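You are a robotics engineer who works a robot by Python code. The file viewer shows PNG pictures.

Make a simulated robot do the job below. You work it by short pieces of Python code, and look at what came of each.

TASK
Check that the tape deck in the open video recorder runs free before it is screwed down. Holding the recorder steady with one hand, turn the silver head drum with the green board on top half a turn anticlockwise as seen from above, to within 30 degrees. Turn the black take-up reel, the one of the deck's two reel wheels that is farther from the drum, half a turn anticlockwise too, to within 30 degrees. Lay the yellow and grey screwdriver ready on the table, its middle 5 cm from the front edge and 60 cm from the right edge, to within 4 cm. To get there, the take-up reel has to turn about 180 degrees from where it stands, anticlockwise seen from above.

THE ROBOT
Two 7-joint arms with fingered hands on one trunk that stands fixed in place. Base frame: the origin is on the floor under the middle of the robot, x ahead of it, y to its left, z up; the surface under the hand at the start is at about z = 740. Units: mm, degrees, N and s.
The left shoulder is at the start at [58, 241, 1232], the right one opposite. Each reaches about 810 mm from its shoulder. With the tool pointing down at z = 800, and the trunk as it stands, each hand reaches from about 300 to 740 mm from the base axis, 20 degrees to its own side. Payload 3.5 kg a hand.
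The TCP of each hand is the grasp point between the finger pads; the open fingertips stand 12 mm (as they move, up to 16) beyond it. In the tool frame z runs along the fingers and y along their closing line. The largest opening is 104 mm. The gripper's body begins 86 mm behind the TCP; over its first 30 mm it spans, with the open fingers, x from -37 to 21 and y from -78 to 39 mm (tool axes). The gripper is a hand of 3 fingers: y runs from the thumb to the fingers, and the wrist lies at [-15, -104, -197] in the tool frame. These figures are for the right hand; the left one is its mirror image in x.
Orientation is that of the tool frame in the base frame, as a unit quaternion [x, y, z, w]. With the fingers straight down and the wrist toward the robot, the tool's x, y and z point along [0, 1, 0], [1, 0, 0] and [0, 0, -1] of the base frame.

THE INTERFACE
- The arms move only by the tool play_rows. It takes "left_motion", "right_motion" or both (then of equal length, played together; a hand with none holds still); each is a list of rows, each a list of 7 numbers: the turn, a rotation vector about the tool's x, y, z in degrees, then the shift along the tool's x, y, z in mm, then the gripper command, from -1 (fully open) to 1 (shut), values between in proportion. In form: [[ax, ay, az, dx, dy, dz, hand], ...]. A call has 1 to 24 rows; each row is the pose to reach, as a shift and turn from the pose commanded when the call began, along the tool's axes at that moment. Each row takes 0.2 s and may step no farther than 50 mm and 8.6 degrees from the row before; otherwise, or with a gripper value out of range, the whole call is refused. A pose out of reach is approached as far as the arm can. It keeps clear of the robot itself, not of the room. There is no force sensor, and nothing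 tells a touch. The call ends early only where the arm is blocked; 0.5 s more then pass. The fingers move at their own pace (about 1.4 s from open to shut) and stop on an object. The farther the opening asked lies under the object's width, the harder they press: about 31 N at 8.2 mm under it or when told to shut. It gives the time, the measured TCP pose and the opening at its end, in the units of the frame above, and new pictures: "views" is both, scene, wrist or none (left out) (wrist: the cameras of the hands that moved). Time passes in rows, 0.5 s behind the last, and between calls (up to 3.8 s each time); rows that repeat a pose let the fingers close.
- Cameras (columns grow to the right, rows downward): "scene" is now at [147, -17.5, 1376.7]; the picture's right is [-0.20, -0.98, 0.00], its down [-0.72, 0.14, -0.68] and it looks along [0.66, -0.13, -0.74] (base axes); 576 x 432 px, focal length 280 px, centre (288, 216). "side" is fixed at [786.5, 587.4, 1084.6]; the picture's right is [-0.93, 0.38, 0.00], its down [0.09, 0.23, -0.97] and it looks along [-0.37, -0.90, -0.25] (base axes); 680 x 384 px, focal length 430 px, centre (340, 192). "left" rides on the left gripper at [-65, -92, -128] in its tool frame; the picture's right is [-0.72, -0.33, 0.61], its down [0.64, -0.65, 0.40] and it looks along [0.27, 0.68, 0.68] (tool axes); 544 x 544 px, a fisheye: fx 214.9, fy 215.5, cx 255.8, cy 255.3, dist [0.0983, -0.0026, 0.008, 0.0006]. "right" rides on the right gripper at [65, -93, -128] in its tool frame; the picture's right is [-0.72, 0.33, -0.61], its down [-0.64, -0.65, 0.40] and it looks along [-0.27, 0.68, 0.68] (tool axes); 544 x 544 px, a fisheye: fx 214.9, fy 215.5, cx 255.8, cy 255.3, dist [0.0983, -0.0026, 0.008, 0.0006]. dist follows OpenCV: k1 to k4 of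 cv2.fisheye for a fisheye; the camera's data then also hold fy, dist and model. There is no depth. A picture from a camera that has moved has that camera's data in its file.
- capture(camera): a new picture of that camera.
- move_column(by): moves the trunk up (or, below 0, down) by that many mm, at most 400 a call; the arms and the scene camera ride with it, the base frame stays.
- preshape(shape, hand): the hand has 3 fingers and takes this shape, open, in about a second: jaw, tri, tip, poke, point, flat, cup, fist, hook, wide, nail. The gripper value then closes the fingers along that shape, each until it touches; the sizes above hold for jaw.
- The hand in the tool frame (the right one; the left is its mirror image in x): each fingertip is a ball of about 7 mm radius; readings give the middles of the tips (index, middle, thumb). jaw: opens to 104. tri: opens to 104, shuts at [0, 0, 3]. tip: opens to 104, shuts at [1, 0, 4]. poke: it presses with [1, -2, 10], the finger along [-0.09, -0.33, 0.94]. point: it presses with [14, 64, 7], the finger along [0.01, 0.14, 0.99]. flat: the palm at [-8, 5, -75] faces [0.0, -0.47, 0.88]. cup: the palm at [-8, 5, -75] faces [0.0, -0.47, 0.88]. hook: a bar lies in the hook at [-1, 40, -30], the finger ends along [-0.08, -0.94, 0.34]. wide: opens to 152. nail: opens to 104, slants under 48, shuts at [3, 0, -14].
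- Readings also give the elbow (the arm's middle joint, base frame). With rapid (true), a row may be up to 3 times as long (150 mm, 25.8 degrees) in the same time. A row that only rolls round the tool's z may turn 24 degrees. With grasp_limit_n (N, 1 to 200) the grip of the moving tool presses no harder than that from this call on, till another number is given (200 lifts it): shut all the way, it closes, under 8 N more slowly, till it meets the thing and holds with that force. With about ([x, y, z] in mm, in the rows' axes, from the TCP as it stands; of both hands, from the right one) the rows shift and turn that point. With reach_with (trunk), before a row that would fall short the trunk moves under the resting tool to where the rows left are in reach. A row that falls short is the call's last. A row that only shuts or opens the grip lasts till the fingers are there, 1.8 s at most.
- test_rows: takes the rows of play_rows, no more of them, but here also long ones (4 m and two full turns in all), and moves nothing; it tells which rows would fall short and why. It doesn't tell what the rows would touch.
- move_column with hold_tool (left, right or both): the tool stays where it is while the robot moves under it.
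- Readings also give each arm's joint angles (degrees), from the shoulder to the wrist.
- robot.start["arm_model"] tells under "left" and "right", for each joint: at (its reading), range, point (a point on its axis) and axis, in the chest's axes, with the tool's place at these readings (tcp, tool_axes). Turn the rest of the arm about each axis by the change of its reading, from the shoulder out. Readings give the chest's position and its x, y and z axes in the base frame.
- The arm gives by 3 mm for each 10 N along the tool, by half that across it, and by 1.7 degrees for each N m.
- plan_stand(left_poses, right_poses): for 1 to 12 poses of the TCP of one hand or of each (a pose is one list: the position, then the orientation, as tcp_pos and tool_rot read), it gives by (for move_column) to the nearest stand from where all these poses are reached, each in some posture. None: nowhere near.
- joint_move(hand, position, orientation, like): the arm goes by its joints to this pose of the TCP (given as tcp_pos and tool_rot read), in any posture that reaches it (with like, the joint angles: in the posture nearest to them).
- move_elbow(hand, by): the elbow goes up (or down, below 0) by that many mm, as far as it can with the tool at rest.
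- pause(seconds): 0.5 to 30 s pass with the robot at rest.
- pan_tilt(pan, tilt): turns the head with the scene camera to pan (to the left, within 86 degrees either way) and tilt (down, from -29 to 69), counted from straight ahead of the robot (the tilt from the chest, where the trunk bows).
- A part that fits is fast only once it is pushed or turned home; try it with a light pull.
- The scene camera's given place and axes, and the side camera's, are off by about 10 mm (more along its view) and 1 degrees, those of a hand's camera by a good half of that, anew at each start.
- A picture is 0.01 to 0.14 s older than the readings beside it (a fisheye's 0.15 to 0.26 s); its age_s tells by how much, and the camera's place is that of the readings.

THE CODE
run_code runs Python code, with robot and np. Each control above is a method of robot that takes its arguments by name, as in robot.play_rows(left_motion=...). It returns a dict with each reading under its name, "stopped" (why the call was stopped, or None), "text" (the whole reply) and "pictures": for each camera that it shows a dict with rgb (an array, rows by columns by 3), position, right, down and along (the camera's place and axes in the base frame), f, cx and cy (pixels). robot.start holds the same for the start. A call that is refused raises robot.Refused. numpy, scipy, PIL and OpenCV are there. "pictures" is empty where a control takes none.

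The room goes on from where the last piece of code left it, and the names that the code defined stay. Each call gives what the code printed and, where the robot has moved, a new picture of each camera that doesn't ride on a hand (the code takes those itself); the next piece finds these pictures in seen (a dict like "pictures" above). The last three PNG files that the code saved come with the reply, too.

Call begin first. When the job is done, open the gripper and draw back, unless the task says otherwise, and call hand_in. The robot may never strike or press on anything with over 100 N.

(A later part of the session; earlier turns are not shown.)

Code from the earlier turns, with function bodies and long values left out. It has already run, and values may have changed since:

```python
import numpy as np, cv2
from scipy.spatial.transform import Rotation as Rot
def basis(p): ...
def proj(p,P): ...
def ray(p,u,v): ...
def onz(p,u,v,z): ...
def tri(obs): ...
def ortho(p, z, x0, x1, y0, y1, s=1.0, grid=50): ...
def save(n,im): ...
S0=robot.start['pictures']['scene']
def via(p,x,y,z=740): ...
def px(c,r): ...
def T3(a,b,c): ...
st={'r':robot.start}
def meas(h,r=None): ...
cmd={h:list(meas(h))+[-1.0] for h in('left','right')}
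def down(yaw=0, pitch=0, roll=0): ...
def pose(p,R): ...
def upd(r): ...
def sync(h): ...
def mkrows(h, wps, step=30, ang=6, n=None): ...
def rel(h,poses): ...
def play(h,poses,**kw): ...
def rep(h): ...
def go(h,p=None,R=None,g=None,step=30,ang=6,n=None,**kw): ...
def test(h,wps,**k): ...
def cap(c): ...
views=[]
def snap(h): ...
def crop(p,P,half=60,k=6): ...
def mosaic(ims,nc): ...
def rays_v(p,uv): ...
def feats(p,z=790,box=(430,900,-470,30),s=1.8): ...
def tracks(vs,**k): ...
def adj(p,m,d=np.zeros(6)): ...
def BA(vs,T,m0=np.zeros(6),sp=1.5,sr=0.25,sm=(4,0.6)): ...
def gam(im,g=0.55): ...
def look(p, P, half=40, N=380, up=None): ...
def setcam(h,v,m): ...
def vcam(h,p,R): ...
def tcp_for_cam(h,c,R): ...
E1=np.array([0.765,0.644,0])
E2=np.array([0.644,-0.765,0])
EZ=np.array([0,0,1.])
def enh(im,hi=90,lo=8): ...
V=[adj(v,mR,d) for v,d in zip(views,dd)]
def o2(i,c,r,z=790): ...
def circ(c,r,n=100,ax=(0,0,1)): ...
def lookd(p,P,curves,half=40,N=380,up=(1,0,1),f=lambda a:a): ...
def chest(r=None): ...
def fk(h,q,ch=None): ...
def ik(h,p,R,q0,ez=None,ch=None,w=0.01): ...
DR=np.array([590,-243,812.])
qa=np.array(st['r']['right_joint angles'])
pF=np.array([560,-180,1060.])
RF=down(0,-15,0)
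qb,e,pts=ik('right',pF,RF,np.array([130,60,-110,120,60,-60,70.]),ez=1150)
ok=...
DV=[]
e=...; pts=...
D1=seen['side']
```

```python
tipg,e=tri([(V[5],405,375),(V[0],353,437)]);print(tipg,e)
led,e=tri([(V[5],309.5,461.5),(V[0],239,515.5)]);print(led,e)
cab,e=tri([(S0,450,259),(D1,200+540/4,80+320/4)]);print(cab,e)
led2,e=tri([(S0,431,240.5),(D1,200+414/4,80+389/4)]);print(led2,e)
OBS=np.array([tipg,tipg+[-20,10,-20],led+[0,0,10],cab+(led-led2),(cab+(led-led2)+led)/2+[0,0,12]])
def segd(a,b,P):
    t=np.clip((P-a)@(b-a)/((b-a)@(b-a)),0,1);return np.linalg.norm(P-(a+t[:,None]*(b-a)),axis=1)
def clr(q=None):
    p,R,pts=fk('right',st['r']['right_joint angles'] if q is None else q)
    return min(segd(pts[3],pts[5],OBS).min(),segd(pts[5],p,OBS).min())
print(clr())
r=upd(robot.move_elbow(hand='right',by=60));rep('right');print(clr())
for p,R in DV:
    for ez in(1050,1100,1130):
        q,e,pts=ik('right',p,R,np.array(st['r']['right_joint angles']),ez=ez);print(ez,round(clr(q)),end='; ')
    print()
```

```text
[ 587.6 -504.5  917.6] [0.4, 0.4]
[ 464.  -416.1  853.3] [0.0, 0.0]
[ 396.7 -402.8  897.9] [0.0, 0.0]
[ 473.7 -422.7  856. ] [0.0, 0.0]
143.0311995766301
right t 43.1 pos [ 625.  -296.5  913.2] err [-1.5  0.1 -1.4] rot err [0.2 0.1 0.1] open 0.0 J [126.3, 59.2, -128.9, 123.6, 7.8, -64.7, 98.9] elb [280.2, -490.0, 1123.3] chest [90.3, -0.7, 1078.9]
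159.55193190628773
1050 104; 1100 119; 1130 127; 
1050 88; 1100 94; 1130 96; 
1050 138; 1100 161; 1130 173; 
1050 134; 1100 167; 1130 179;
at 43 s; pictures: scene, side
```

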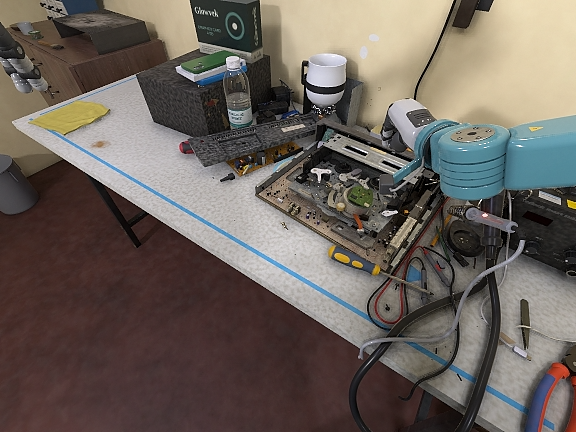

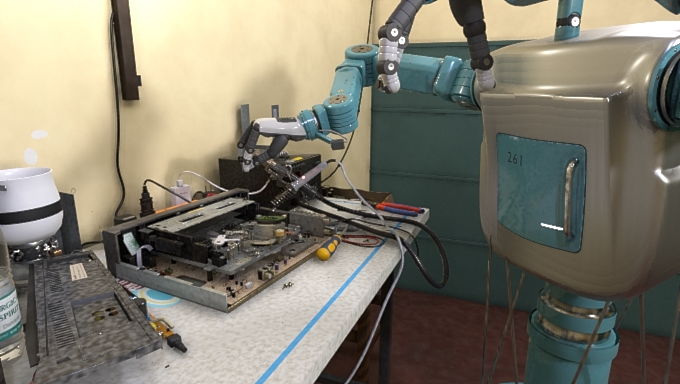

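```python
n0=len(views)
for i,dz in((0,5),(3,5),(2,0)):
    p,R=DV[i];r=go('right',p+[0,0,dz],R,step=20);print(clr())
    if r['stopped']:break
    upd(robot.pause(seconds=0.5));snap('right')
T=tracks(views);print(len(T))
mR,dd,X=BA(views,T,m0=np.zeros(6))
np.set_printoptions(precision=2);print(mR);print(dd);np.set_printoptions(precision=1)
V=[adj(v,mR,d) for v,d in zip(views,dd)];setcam('right',views[1],mR)
AX=np.array([-0.06,-0.15,1]);AX/=np.linalg.norm(AX)
C0=np.array([592,-244,816.])
cv=[(circ(C0-8*AX,31,60,AX),(255,0,0)),(circ(C0-25*AX,31,60,AX),(0,255,255)),(C0,(255,0,255))]
save('a',mosaic([lookd(v,[592,-243,803],cv,45,500,f=lambda a:gam(a,0.8)) for v in (V[n0],V[n0+1],V[n0+2],V[3],V[2],V[5])],3))
```

```text
right t 44.2 pos [ 625.8 -296.4  860.1] err [-0.7  0.2  0.5] rot err [0.2 0.1 0.1] open 0.0 J [111.2, 59.0, -122.4, 119.9, -1.9, -65.5, 101.3] elb [286.3, -489.1, 1083.4] chest [89.0, -0.6, 1081.9]
116.75975133879213
right t 46.2 pos [ 606.2 -299.6  861.2] err [-1.3 -0.7  1.6] rot err [ 0.  -0.1  0.2] open 0.0 J [105.6, 42.5, -114.1, 115.8, 15.5, -104.0, 109.6] elb [351.2, -425.1, 1068.8] chest [89.4, -0.6, 1079.2]
145.77343386404948
right t 48.3 pos [ 681.2 -316.9  861.1] err [-0.2 -0.3  0.4] rot err [0.  0.1 0. ] open 0.0 J [115.2, 52.7, -116.6, 100.3, 30.1, -50.9, 77.5] elb [314.2, -463.0, 1098.3] chest [90.6, -0.4, 1079.4]
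161.72563791766243
1220
cost 5300.661785910124 obs 5206 med px 0.10309030202773406
[-3.58  4.31  2.99  0.62  0.51  0.36]
[[ 2.05  2.48  1.44  0.22 -0.07  0.05]
 [ 0.4   0.27 -0.54 -0.02 -0.06 -0.02]
 [ 0.42  0.28 -0.17 -0.09 -0.03  0.14]
 [-0.94 -1.04 -0.07 -0.11 -0.06 -0.03]
 [-0.65 -0.93 -0.92 -0.08 -0.12 -0.05]
 [-0.35 -0.12 -0.56  0.01 -0.06  0.03]
 [-1.39  0.05  0.29  0.03  0.02 -0.03]
 [ 0.21 -0.08  0.61 -0.09  0.04  0.04]
 [-1.19 -0.03 -0.72  0.06  0.65  0.14]
 [ 0.62 -0.25 -0.26  0.12  0.03 -0.03]
 [-0.14  0.08  0.05  0.08  0.1   0.04]
 [ 0.96 -0.28  0.23 -0.04 -0.11  0.  ]
 [ 0.75  0.66 -0.44 -0.   -0.27 -0.11]
 [-0.27  0.14  0.43  0.1   0.06 -0.09]
 [ 0.03 -0.66  0.87  0.01 -0.14  0.01]]
at 49 s; pictures: scene, side, a.png
```

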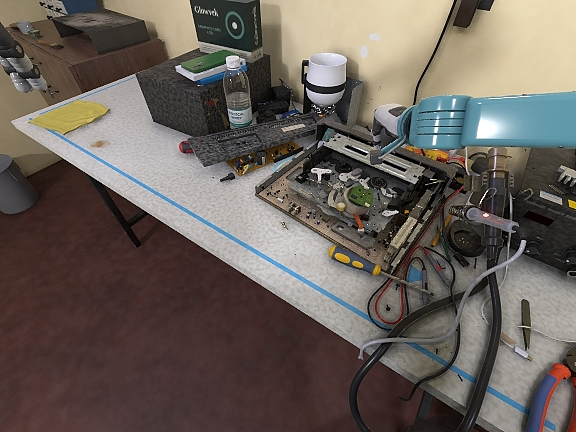

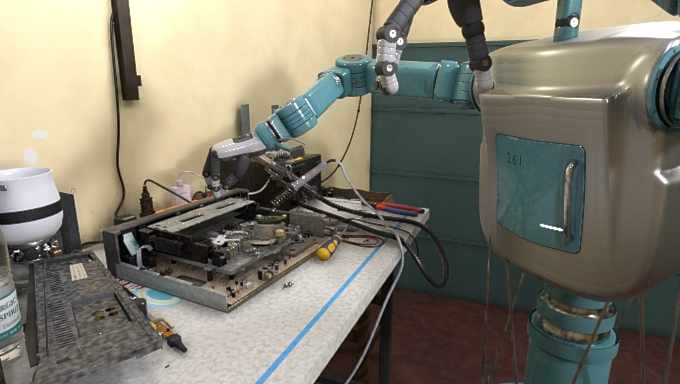

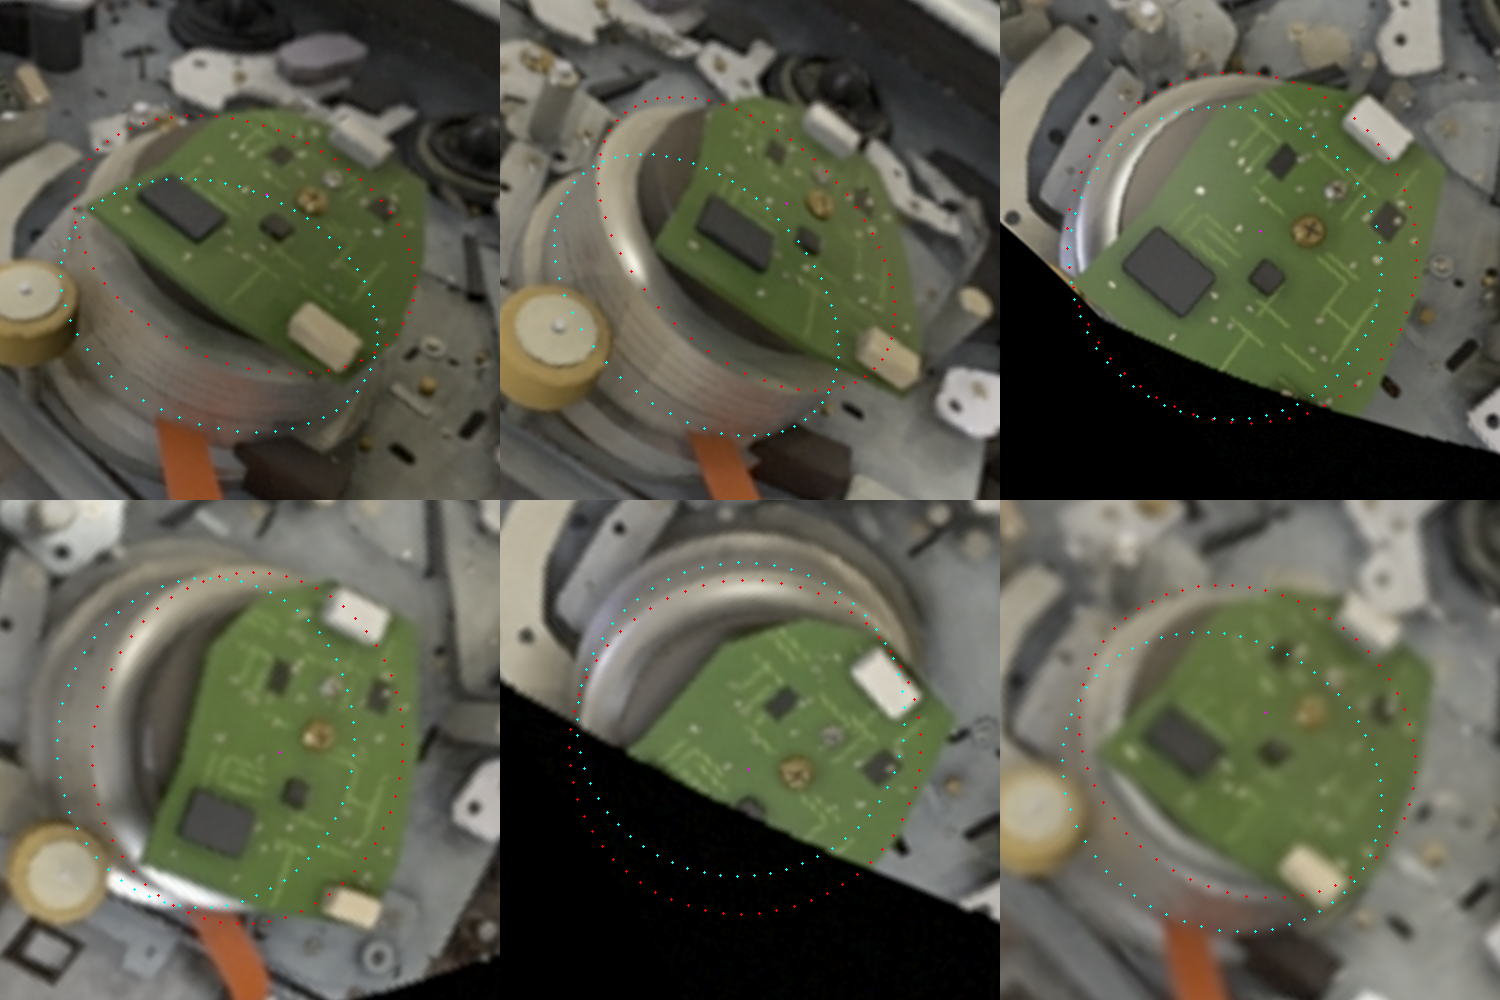

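```python
def gv(o): return 1-2*o/104
def RA(yaw):  # tool along drum axis
    n=np.cross(EZ,AX);return Rot.from_rotvec(n/np.linalg.norm(n)*np.arccos(AX[2]))*down(yaw)
go('right',[640,-290,920],down(0,-10,0))
go('right',C0+85*AX,RA(5),gv(84));go('right',n=3)
print(st['r']['right_fingertips'])
WP=np.array([709,-43,0])+27*E2+[0,0,766]
RL=down(40,8,-40);zL=RL.apply([0,0,1]);print(WP,zL)
test('left',[([580,120,1000],down(20,0,-20),None),(WP-80*zL+[0,0,30],RL,None),(WP-40*zL,RL,None),(WP,RL,None)])
```

```text
right t 49.8 pos [ 641.3 -288.9  921.9] err [1.3 1.1 1.9] rot err [-0.2  0.2 -0.1] open 0.0 J [127.4, 56.3, -115.2, 104.7, 59.7, -52.2, 62.1] elb [290.3, -476.8, 1137.0] chest [91.0, -0.6, 1079.0]
right t 51.5 pos [ 586.8 -255.5  900.9] err [-0.2  1.1  1. ] rot err [-0.1 -0.3 -0.1] open 84.3 J [124.9, 61.8, -114.2, 112.6, 66.6, -48.4, 59.8] elb [267.6, -492.1, 1123.7] chest [88.2, -0.7, 1082.7]
right t 52.8 pos [ 586.9 -256.2  901.4] err [-0.1  0.4  1.5] rot err [-0.2 -0.2 -0.2] open 84.2 J [125.0, 61.8, -114.1, 112.6, 66.8, -48.6, 59.7] elb [268.4, -492.2, 1125.4] chest [88.0, -0.7, 1082.8]
[[6.2, 47.9, 3.7], [-10.6, 49.1, 4.1], [-0.5, -50.6, 3.0]]
[726.4 -63.7 766. ] [ 0.3 -0.6 -0.8]
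every row is in reach
left fingertips at the last pose, as now bent (base frame): [[775.0, -32.0, 759.0], [767.0, -23.0, 747.0], [683.0, -103.0, 772.0]]
at 53 s; pictures: scene, side
```

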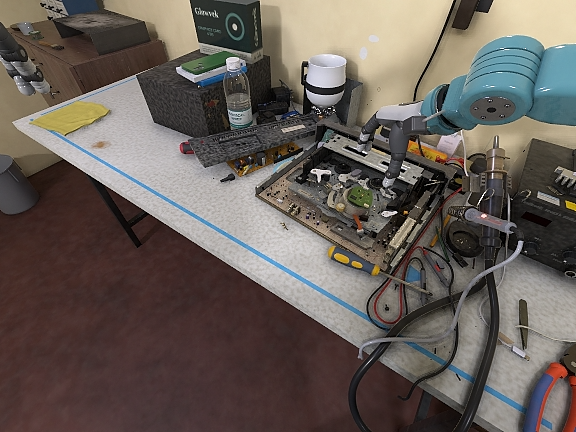

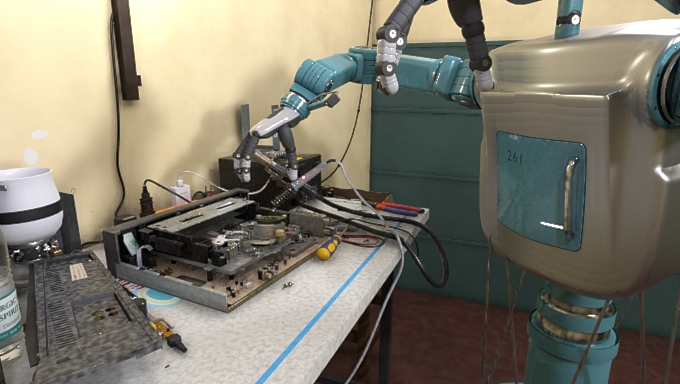

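```python
RL=down(40,4,-40);zL=RL.apply([0,0,1])
go('left',[580,120,1000],down(20,0,-20),gv(36))
go('left',WP-80*zL+[0,0,30],RL)
go('left',WP-45*zL,RL,step=15);go('left',n=2)
print(st['r']['left_fingertips'])
def tips(h):
    p,R=meas(h);return p+R.apply(np.array(st['r'][h+'_fingertips']))
print(tips('left'))
vr=adj(snap('right'),mR);vl=cap('left')
wall=np.array([709,-43,771])+np.arange(0,120,5)[:,None]*E2
save('a',lookd(vr,WP+[0,0,20],[(wall,(255,0,0)),(tips('left'),(0,255,0))],90,800,up=(0,0,1),f=lambda a:gam(a,0.8)))
save('b',lookd(vl,WP+[0,0,20],[(wall,(255,0,0)),(tips('left'),(0,255,0))],90,800,up=(0,0,1),f=lambda a:gam(a,0.8)))
```

```text
left t 54.3 pos [ 580.   119.9 1000.4] err [ 0.  -0.1  0.4] rot err [-0.1  0.1 -0.3] open 43.4 J [98.5, 36.5, -61.3, 112.9, 56.2, -97.4, 91.5] elb [371.1, 398.3, 1062.5] chest [89.6, 0.3, 1080.6]
left t 56.4 pos [697.5 -21.1 856.2] err [ 0.9  0.4 -0.9] rot err [ 0.2 -0.1 -0.2] open 36.9 J [82.5, 9.3, -71.6, 79.0, 22.1, -75.4, 121.3] elb [394.8, 262.2, 970.8] chest [89.7, -0.0, 1081.0]
left t 57.8 pos [710.8 -40.3 799. ] err [ 1.2 -0.3 -1.4] rot err [ 0.3 -0.  -0.1] open 36.9 J [79.4, 3.9, -74.8, 67.5, 18.1, -67.0, 123.2] elb [385.6, 234.7, 951.6] chest [90.8, 1.4, 1080.3]
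left t 58.3 pos [710.7 -40.3 799.2] err [ 1.1 -0.3 -1.2] rot err [ 0.3 -0.  -0.1] open 36.9 J [79.4, 4.0, -74.7, 67.6, 18.1, -67.0, 123.3] elb [385.8, 235.9, 950.5] chest [90.7, 1.3, 1080.3]
[[-5.9, 24.8, 4.0], [10.4, 24.4, 4.5], [-0.5, -26.1, 2.7]]
[[734.3 -29.8 798.3]
 [725.6 -21.2 787.5]
 [692.  -58.7 799.2]]
at 58 s; pictures: scene, side, a.png, b.png
```

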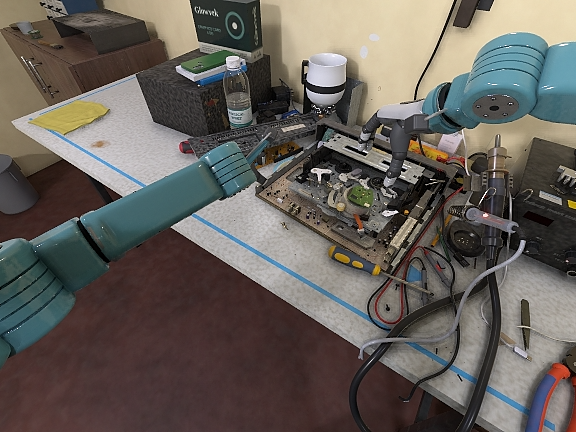

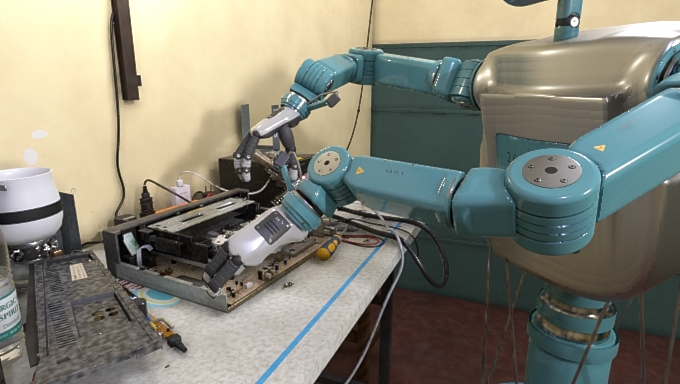

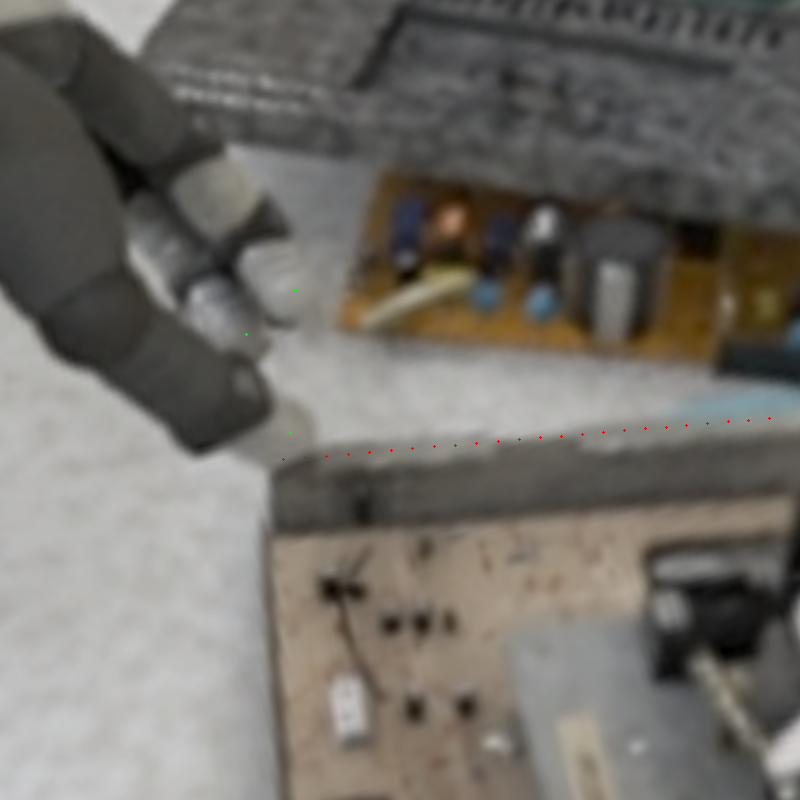

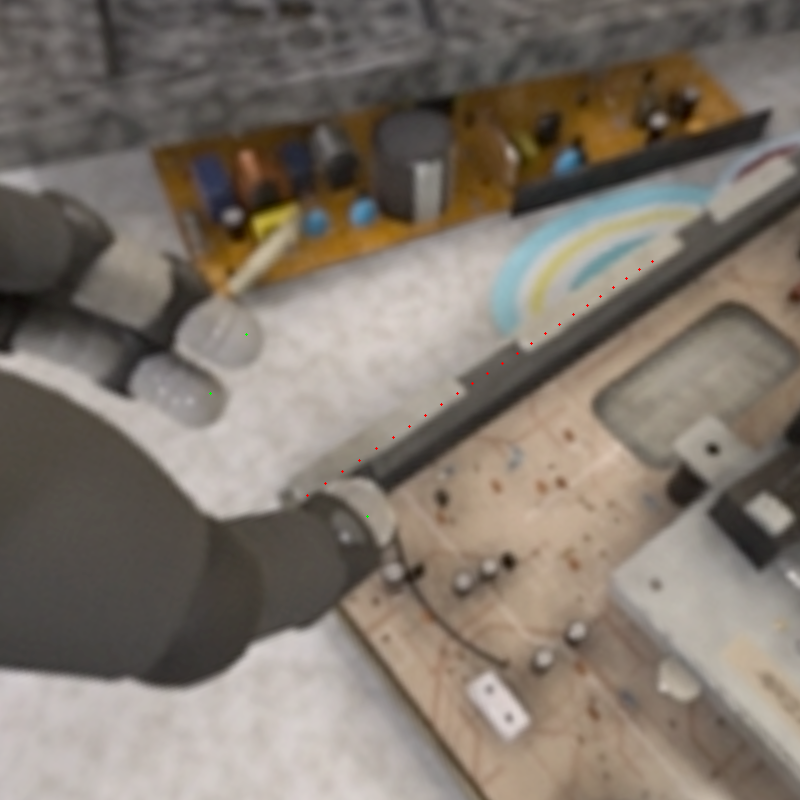

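```python
WP2=WP+0.5*E1+[0,0,1]
go('left',WP2,RL,step=8);print(tips('left'))
vl1=cap('left')
go('left',g=gv(14),n=4,grasp_limit_n=12)
go('left',g=1.0,n=4);go('left',n=4)
print(st['r']['left_fingertips']);print(tips('left'))
vr2=adj(snap('right'),mR);vl=cap('left')
save('a',lookd(vr2,WP+[0,0,20],[(wall,(255,0,0)),(tips('left'),(0,255,0))],90,800,up=(0,0,1),f=lambda a:gam(a,0.8)))
save('b',mosaic([lookd(v,WP,[(wall,(255,0,0))],60,600,up=(0,0,1),f=lambda a:gam(a,0.8)) for v in(vl1,vl)],2))
```

```text
left t 60.0 pos [727.2 -62.9 767. ] err [0.4 0.4 0. ] rot err [ 0.2 -0.1 -0.2] open 36.9 J [80.3, -4.2, -79.7, 50.6, 19.0, -57.2, 125.1] elb [385.4, 189.4, 953.3] chest [90.7, 1.3, 1080.2]
[[750.8 -52.5 766.1]
 [742.1 -43.8 755.3]
 [708.5 -81.3 767. ]]
left t 62.5 pos [727.3 -62.4 767. ] err [0.5 0.9 0. ] rot err [ 0.2 -0.1 -0.2] open 14.3 J [80.3, -4.2, -79.6, 50.7, 19.0, -57.3, 125.1] elb [385.4, 189.4, 953.3] chest [90.8, 1.3, 1080.2]
left t 64.2 pos [729.3 -61.4 766.1] err [ 2.5  1.9 -0.9] rot err [ 0.1 -0.1 -0.1] open 7.1 J [80.3, -4.2, -79.6, 50.5, 18.9, -57.2, 125.1] elb [385.4, 189.4, 953.3] chest [91.1, 1.4, 1080.1]
left t 65.1 pos [729.4 -61.4 766.2] err [ 2.6  1.9 -0.8] rot err [ 0.2 -0.1 -0. ] open 7.0 J [80.4, -4.2, -79.6, 50.4, 18.9, -57.1, 125.1] elb [385.4, 189.4, 953.3] chest [91.1, 1.4, 1080.1]
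[[-4.8, 7.3, 2.3], [11.7, 7.7, 2.8], [-1.0, -4.8, 0.4]]
[[738.4 -60.6 767. ]
 [730.2 -51.4 756.1]
 [726.4 -65.2 766.8]]
at 65 s; pictures: scene, side, a.png, b.png
```

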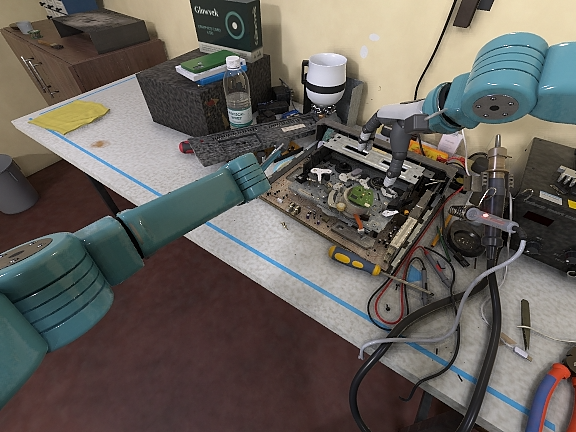

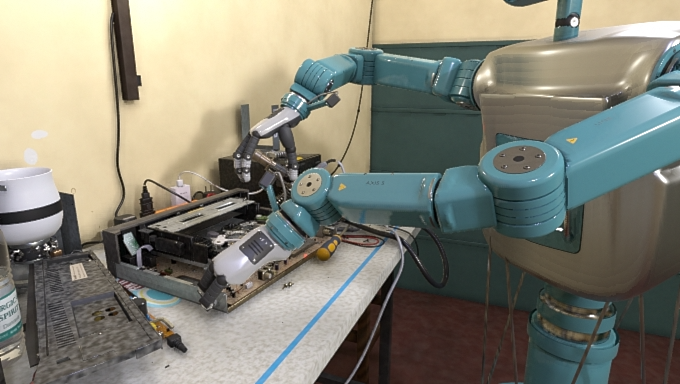

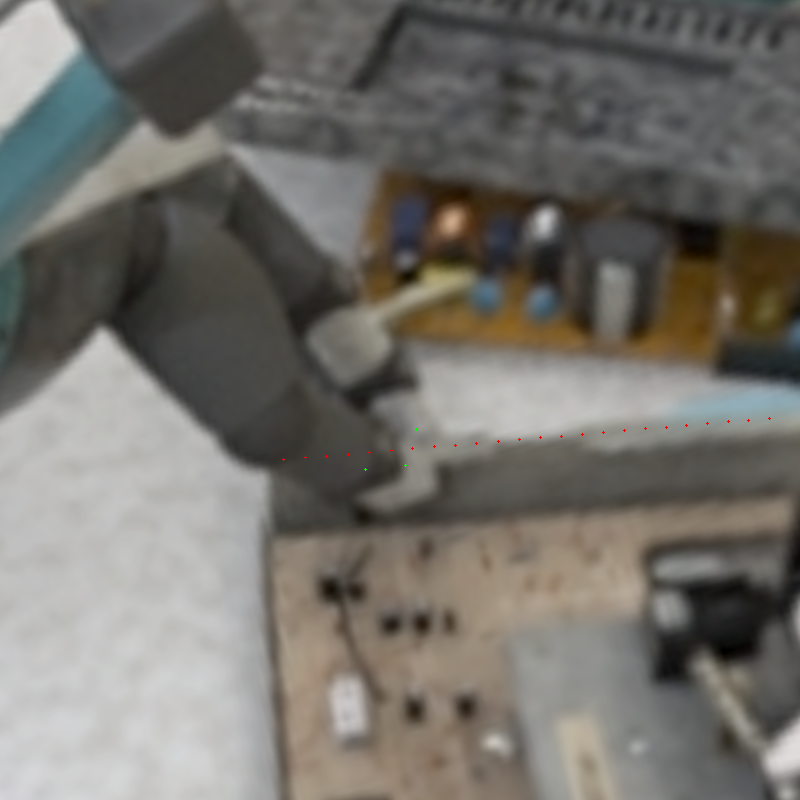

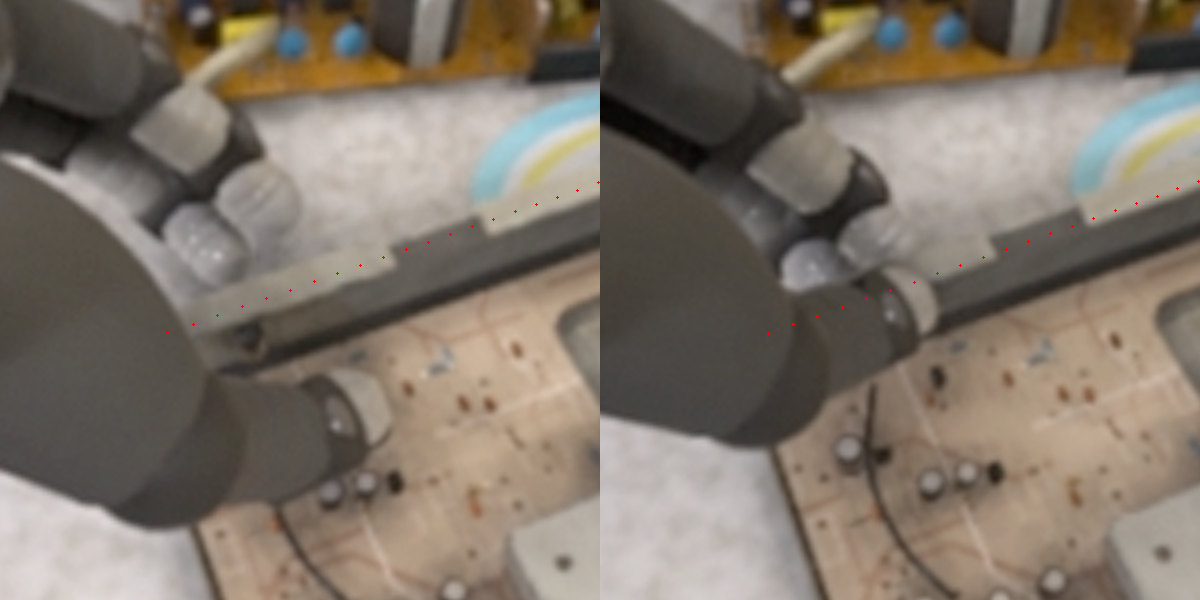

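```python
go('left',WP2+2.5*E1,n=2)
def dpose(yaw,h=-7):
    R=RA(yaw);return C0+h*AX+R.apply([1.2,0,0]),R
test('right',[(*dpose(0,30),None),(*dpose(0),None),(*dpose(20),None),(*dpose(40),None),(*dpose(62),None)])
go('right',*dpose(0,25),step=20)
go('right',*dpose(0,-7),step=8);print(tips('right'),clr())
v=adj(snap('right'),mR)
save('a',lookd(v,C0,cv,70,800,up=(0,0,1),f=lambda a:gam(a,0.8)))
save('b',cv2.resize(gam(cap('side')['rgb'][150:290,190:350],0.7),None,fx=6,fy=6,interpolation=cv2.INTER_CUBIC))
```

```text
left t 66.0 pos [729.7 -60.5 765.4] err [ 1.   1.2 -1.6] rot err [ 0.1 -0.1 -0.1] open 3.9 J [82.7, -3.8, -84.4, 50.3, 22.5, -56.1, 127.5] elb [388.0, 192.7, 964.5] chest [90.8, 1.3, 1080.1]
every row is in reach
right fingertips at the last pose, as now bent (base frame): [[609.0, -196.0, 813.0], [624.0, -204.0, 813.0], [568.0, -286.0, 798.0]]
right t 67.2 pos [ 592.1 -246.2  842.6] err [1.6 0.3 1.7] rot err [-0.3  0.1 -0. ] open 84.2 J [119.1, 57.8, -117.4, 111.9, 54.8, -47.0, 74.4] elb [288.2, -484.0, 1106.2] chest [90.8, 1.5, 1080.3]
right t 68.4 pos [ 593.3 -241.7  810. ] err [0.9 0.1 0.7] rot err [-0.2  0.  -0. ] open 84.2 J [113.8, 56.3, -117.1, 110.4, 48.7, -45.1, 78.2] elb [296.4, -477.4, 1090.5] chest [90.7, 1.4, 1080.3]
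[[ 641.7 -234.9  809.6]
 [ 642.6 -251.8  807.3]
 [ 543.  -241.5  804. ]] 145.67965974888008
at 68 s; pictures: scene, side, a.png, b.png
```

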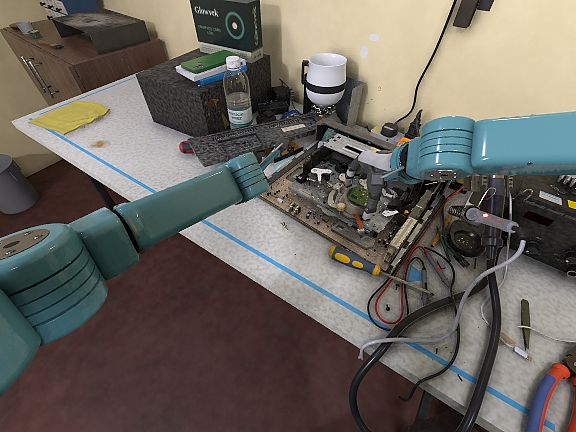

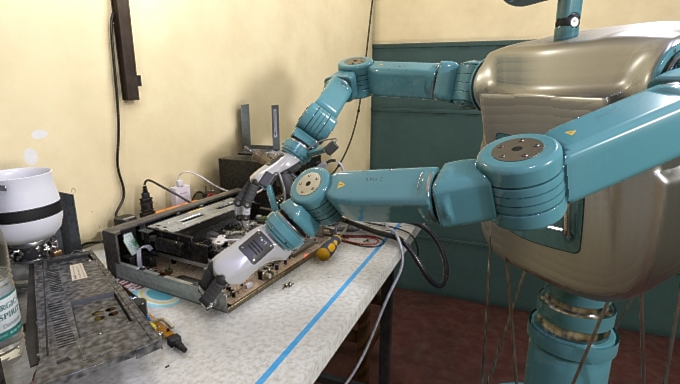

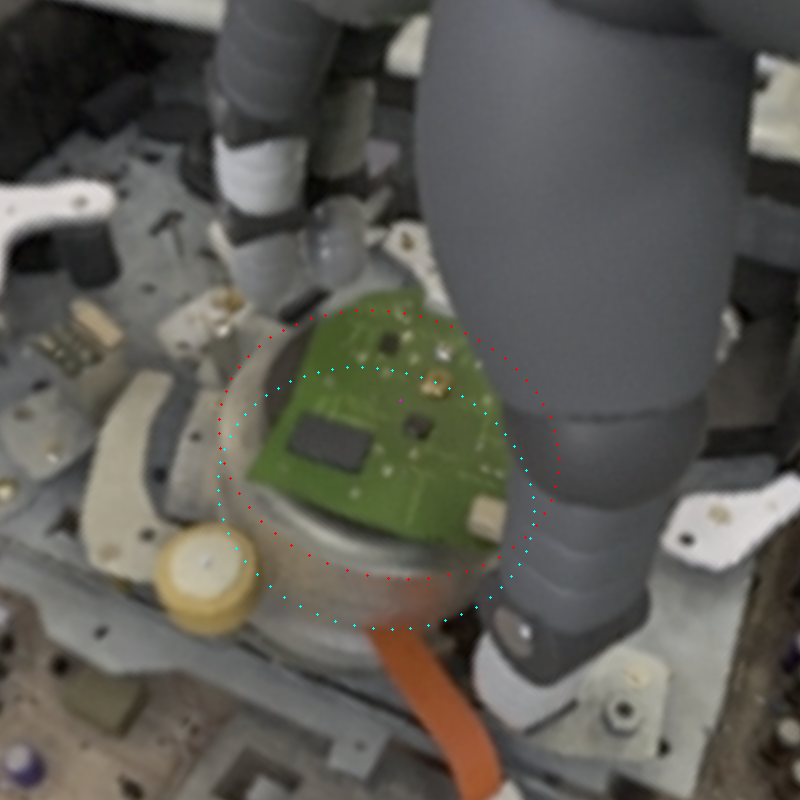

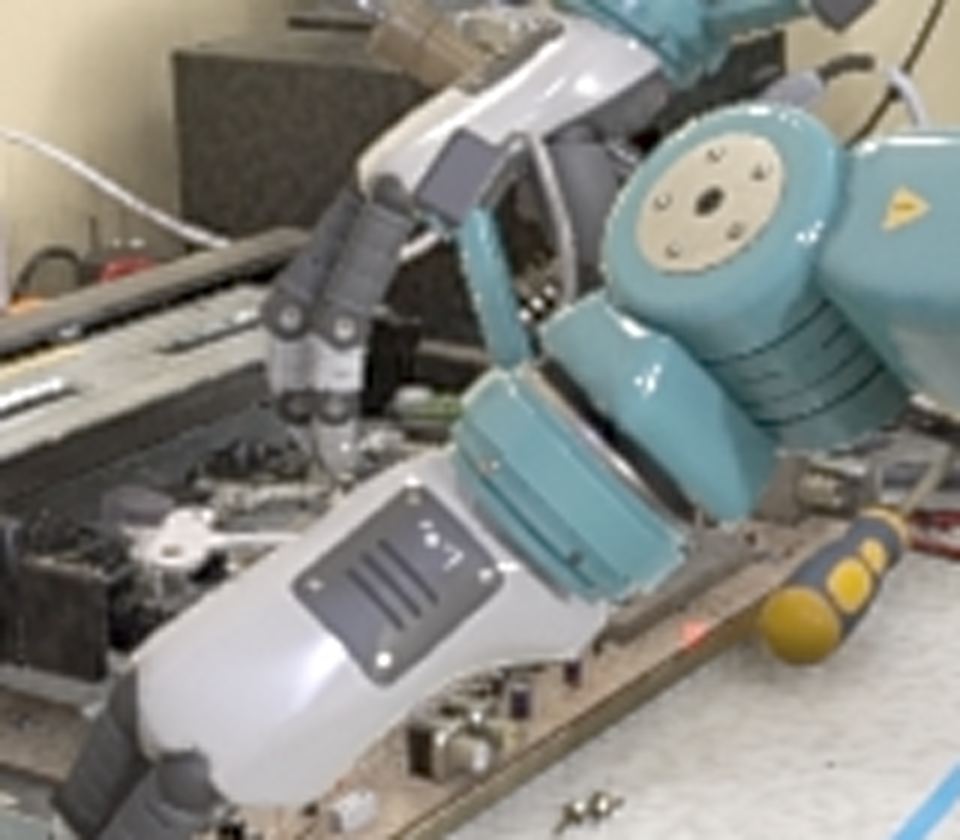

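```python
ims=[]
for z in(790,797,804):
    ims+=[gam(ortho(V[i],z,600,670,-255,-185,5,grid=10),0.8) for i in(1,2,3,13)]
save('a',mosaic(ims,4))
save('b',cv2.resize(gam(cap('side')['rgb'][150:290,190:350],0.7),None,fx=4,fy=4,interpolation=cv2.INTER_CUBIC))
```

```text
at 68 s; pictures: a.png, b.png
```

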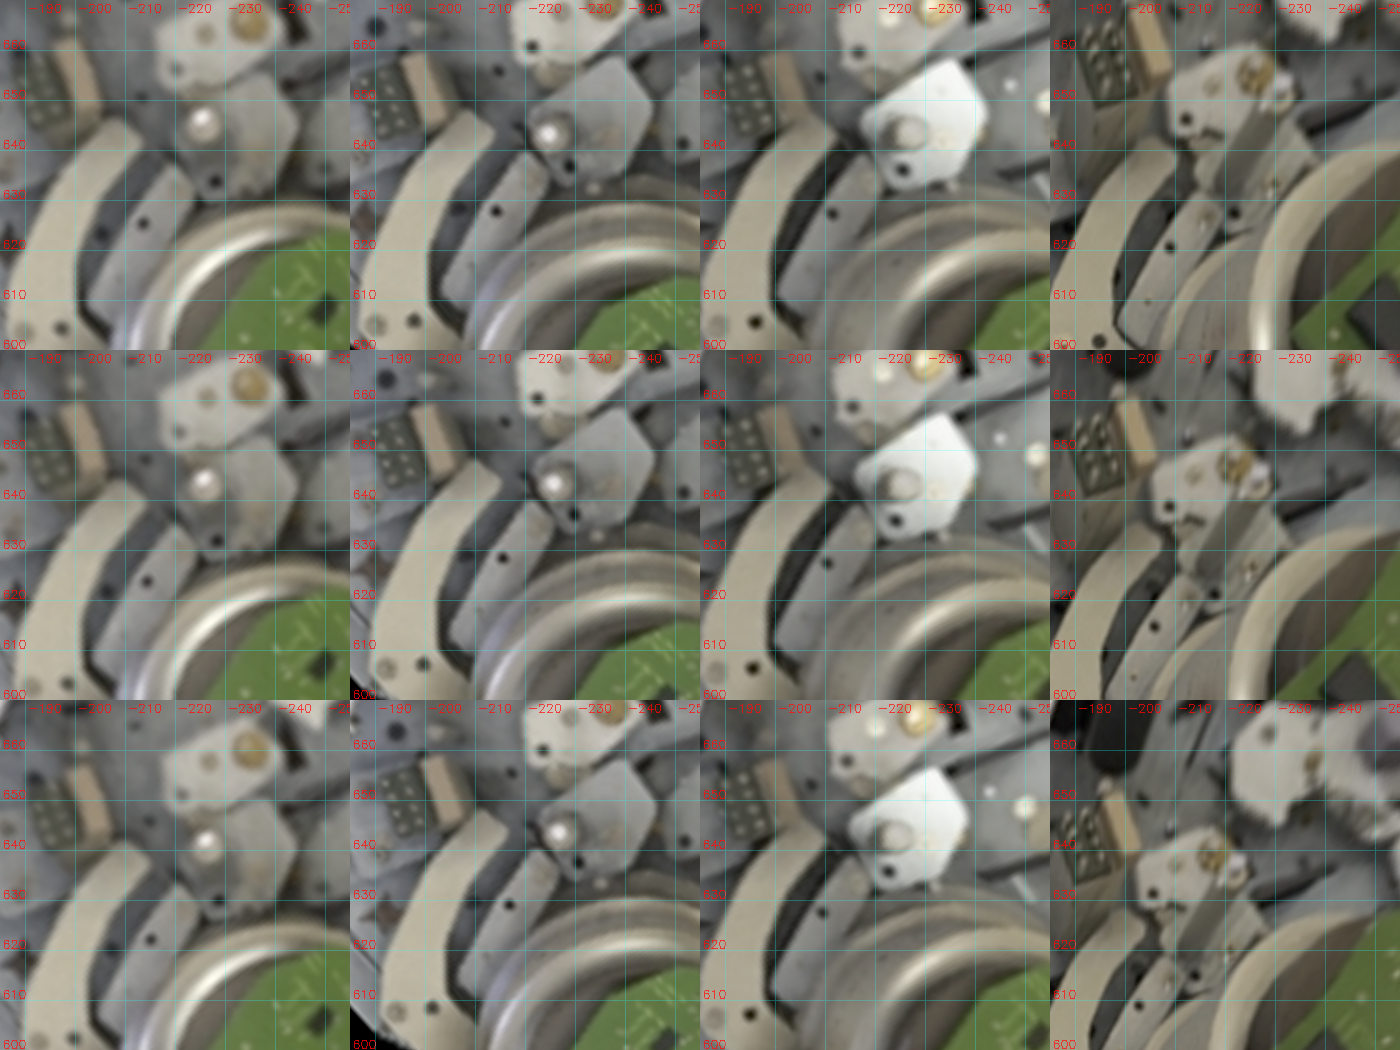

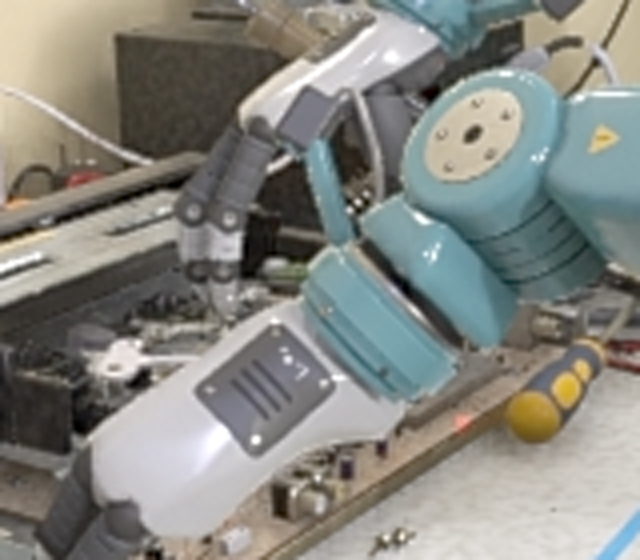

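```python
go('right',*dpose(0,-8.5),n=2)
go('right',g=gv(50),n=5,grasp_limit_n=8);go('right',n=3)
print(st['r']['right_fingertips'])
def dturn(y0,y1,h=-8.5,stp=4):
    k=int(np.ceil(abs(y1-y0)/stp));ps=[(*dpose(y,h),cmd['right'][2]) for y in np.linspace(y0,y1,k+1)[1:]]
    r=play('right',ps+[ps[-1]]);rep('right');return r
def dortho(v,h=0,N=500,half=42):
    Rm=RA(0);ex=Rm.apply([0,1,0]);ey=Rm.apply([1,0,0]);a=np.linspace(half,-half,N);A,B=np.meshgrid(a,a,indexing='ij')
    uv=proj(v,C0+h*AX+A[...,None]*ex+B[...,None]*ey).astype(np.float32)
    return cv2.remap(v['rgb'],uv[...,0],uv[...,1],cv2.INTER_CUBIC)
def sn(): 
    p=cap('right');p=dict(p);p['tcp'],p['R']=meas('right');return adj(p,mR)
va=sn()
dturn(0,30);vb=sn()
print(st['r']['right_fingertips']);rep('left')
save('a',mosaic([gam(dortho(x),0.8) for x in(V[1],va,vb)],3))
```

```text
right t 69.0 pos [ 591.9 -241.7  808.1] err [-0.6 -0.1  0.3] rot err [-0.2  0.  -0. ] open 84.2 J [113.5, 56.3, -117.1, 110.4, 48.3, -45.0, 78.5] elb [297.4, -479.1, 1089.0] chest [90.7, 1.4, 1080.3]
right t 71.5 pos [ 592.2 -241.4  807.8] err [-0.3  0.2  0. ] rot err [-0.2  0.  -0. ] open 56.2 J [113.4, 56.2, -117.0, 110.4, 48.1, -45.1, 78.7] elb [297.4, -479.1, 1089.0] chest [90.8, 1.5, 1080.3]
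right t 72.2 pos [ 592.1 -241.4  807.9] err [-0.4  0.2  0.1] rot err [-0.2 -0.1 -0. ] open 56.6 J [113.4, 56.2, -117.0, 110.4, 48.0, -45.1, 78.8] elb [297.4, -479.1, 1089.0] chest [90.8, 1.5, 1080.3]
[[6.4, 36.4, 3.6], [-11.3, 36.0, 3.7], [0.9, -34.6, 3.0]]
right t 74.5 pos [ 590.8 -240.   809.3] err [-1.1  1.7  1.6] rot err [ 0.2 -0.1 -0.2] open 51.5 J [116.4, 58.3, -122.8, 102.8, 79.1, -22.6, 24.1] elb [287.9, -485.0, 1097.2] chest [89.8, 1.3, 1081.7]
[[5.8, 30.7, 4.2], [-10.2, 36.3, 4.4], [2.9, -32.8, 3.1]]
left t 74.5 pos [727.3 -62.7 765.4] err [-1.4 -1.  -1.6] rot err [-0.  -0.  -0.3] open 1.9 J [82.7, -4.2, -84.9, 49.7, 22.9, -55.6, 127.8] elb [388.3, 190.3, 965.7] chest [89.8, 1.3, 1081.7]
at 75 s; pictures: scene, side, a.png
```

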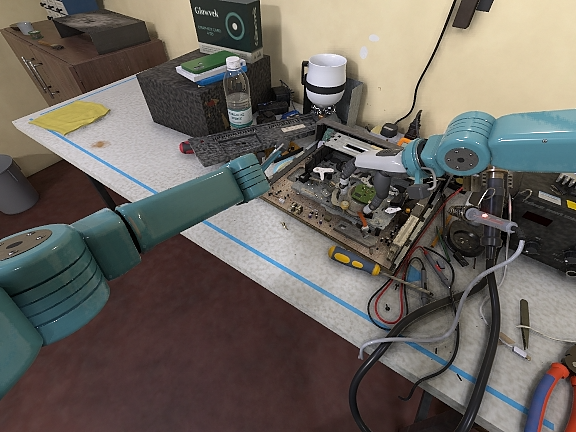

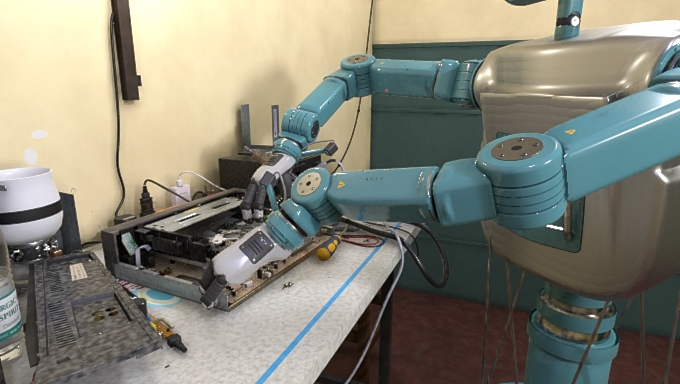

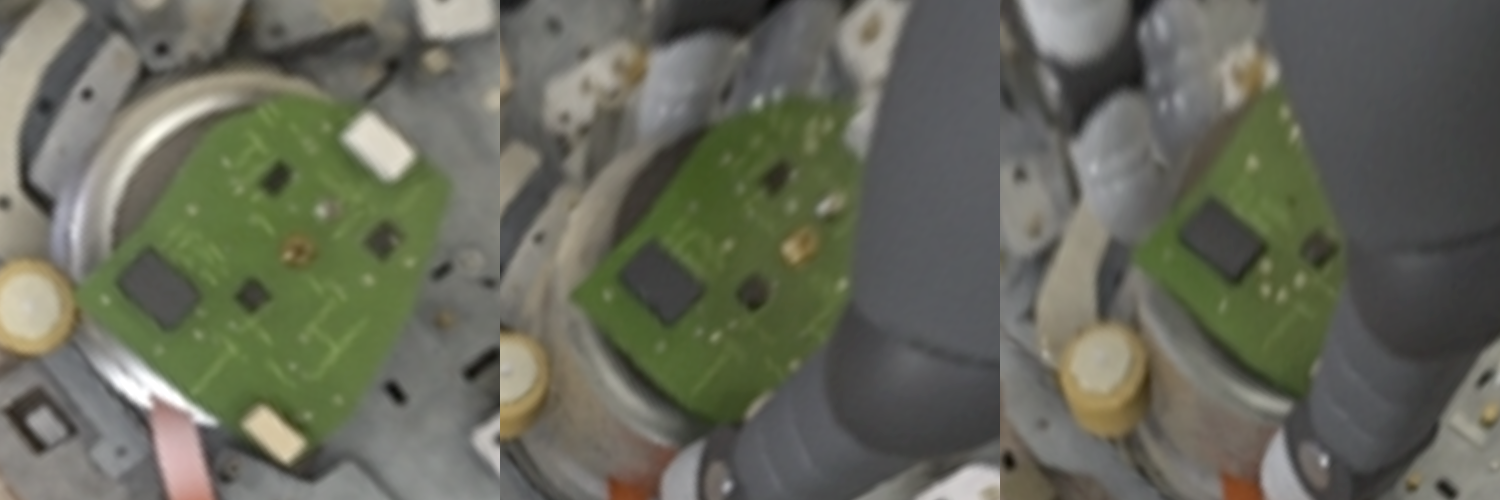

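```python
save('b',lookd(vb,C0,cv,70,800,up=(0,0,1),f=lambda a:gam(a,0.8)))
go('right',g=gv(92),n=4);go('right',n=2)
vc=sn()
go('right',*dpose(30,30),step=10)
go('right',[630,-280,900],down(10),step=20)
upd(robot.pause(seconds=0.5));rep('left')
vd=sn()
save('a',mosaic([gam(ortho(x,790,500,800,-400,-20,2),0.8) for x in(V[1],vd)],2))
save('c',lookd(vc,C0,cv,70,800,up=(0,0,1),f=lambda a:gam(a,0.8)))
```

```text
right t 77.1 pos [ 591.4 -241.6  808.1] err [-0.5  0.1  0.4] rot err [-0.1  0.  -0.2] open 93.1 J [116.4, 58.2, -122.8, 102.3, 80.4, -22.7, 22.6] elb [287.9, -485.0, 1097.2] chest [90.2, 0.8, 1081.7]
right t 77.6 pos [ 591.4 -241.7  808.1] err [-0.5  0.   0.4] rot err [-0.1  0.  -0.2] open 93.2 J [116.4, 58.2, -122.8, 102.3, 80.4, -22.7, 22.6] elb [287.9, -485.0, 1097.2] chest [90.2, 0.8, 1081.7]
right t 78.9 pos [ 590.4 -248.9  846. ] err [ 0.8 -1.5  0.3] rot err [-0.1 -0.1 -0.3] open 93.2 J [120.6, 61.0, -120.5, 104.2, 86.7, -28.2, 17.5] elb [274.3, -491.9, 1109.6] chest [90.2, 0.8, 1081.7]
right t 80.2 pos [ 628.8 -281.6  898.7] err [-1.2 -1.6 -1.3] rot err [-0.2  0.1 -0. ] open 93.2 J [129.2, 52.7, -120.4, 97.3, 80.0, -47.7, 40.5] elb [298.2, -464.7, 1147.4] chest [91.7, 0.2, 1080.6]
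left t 80.7 pos [727.4 -62.6 765. ] err [-1.3 -0.9 -2. ] rot err [ 0.1  0.  -0.2] open 2.3 J [82.6, -4.0, -84.5, 50.1, 22.6, -55.9, 127.5] elb [389.6, 190.9, 964.3] chest [91.2, 0.3, 1080.8]
at 81 s; pictures: scene, side, b.png, a.png, c.png
```

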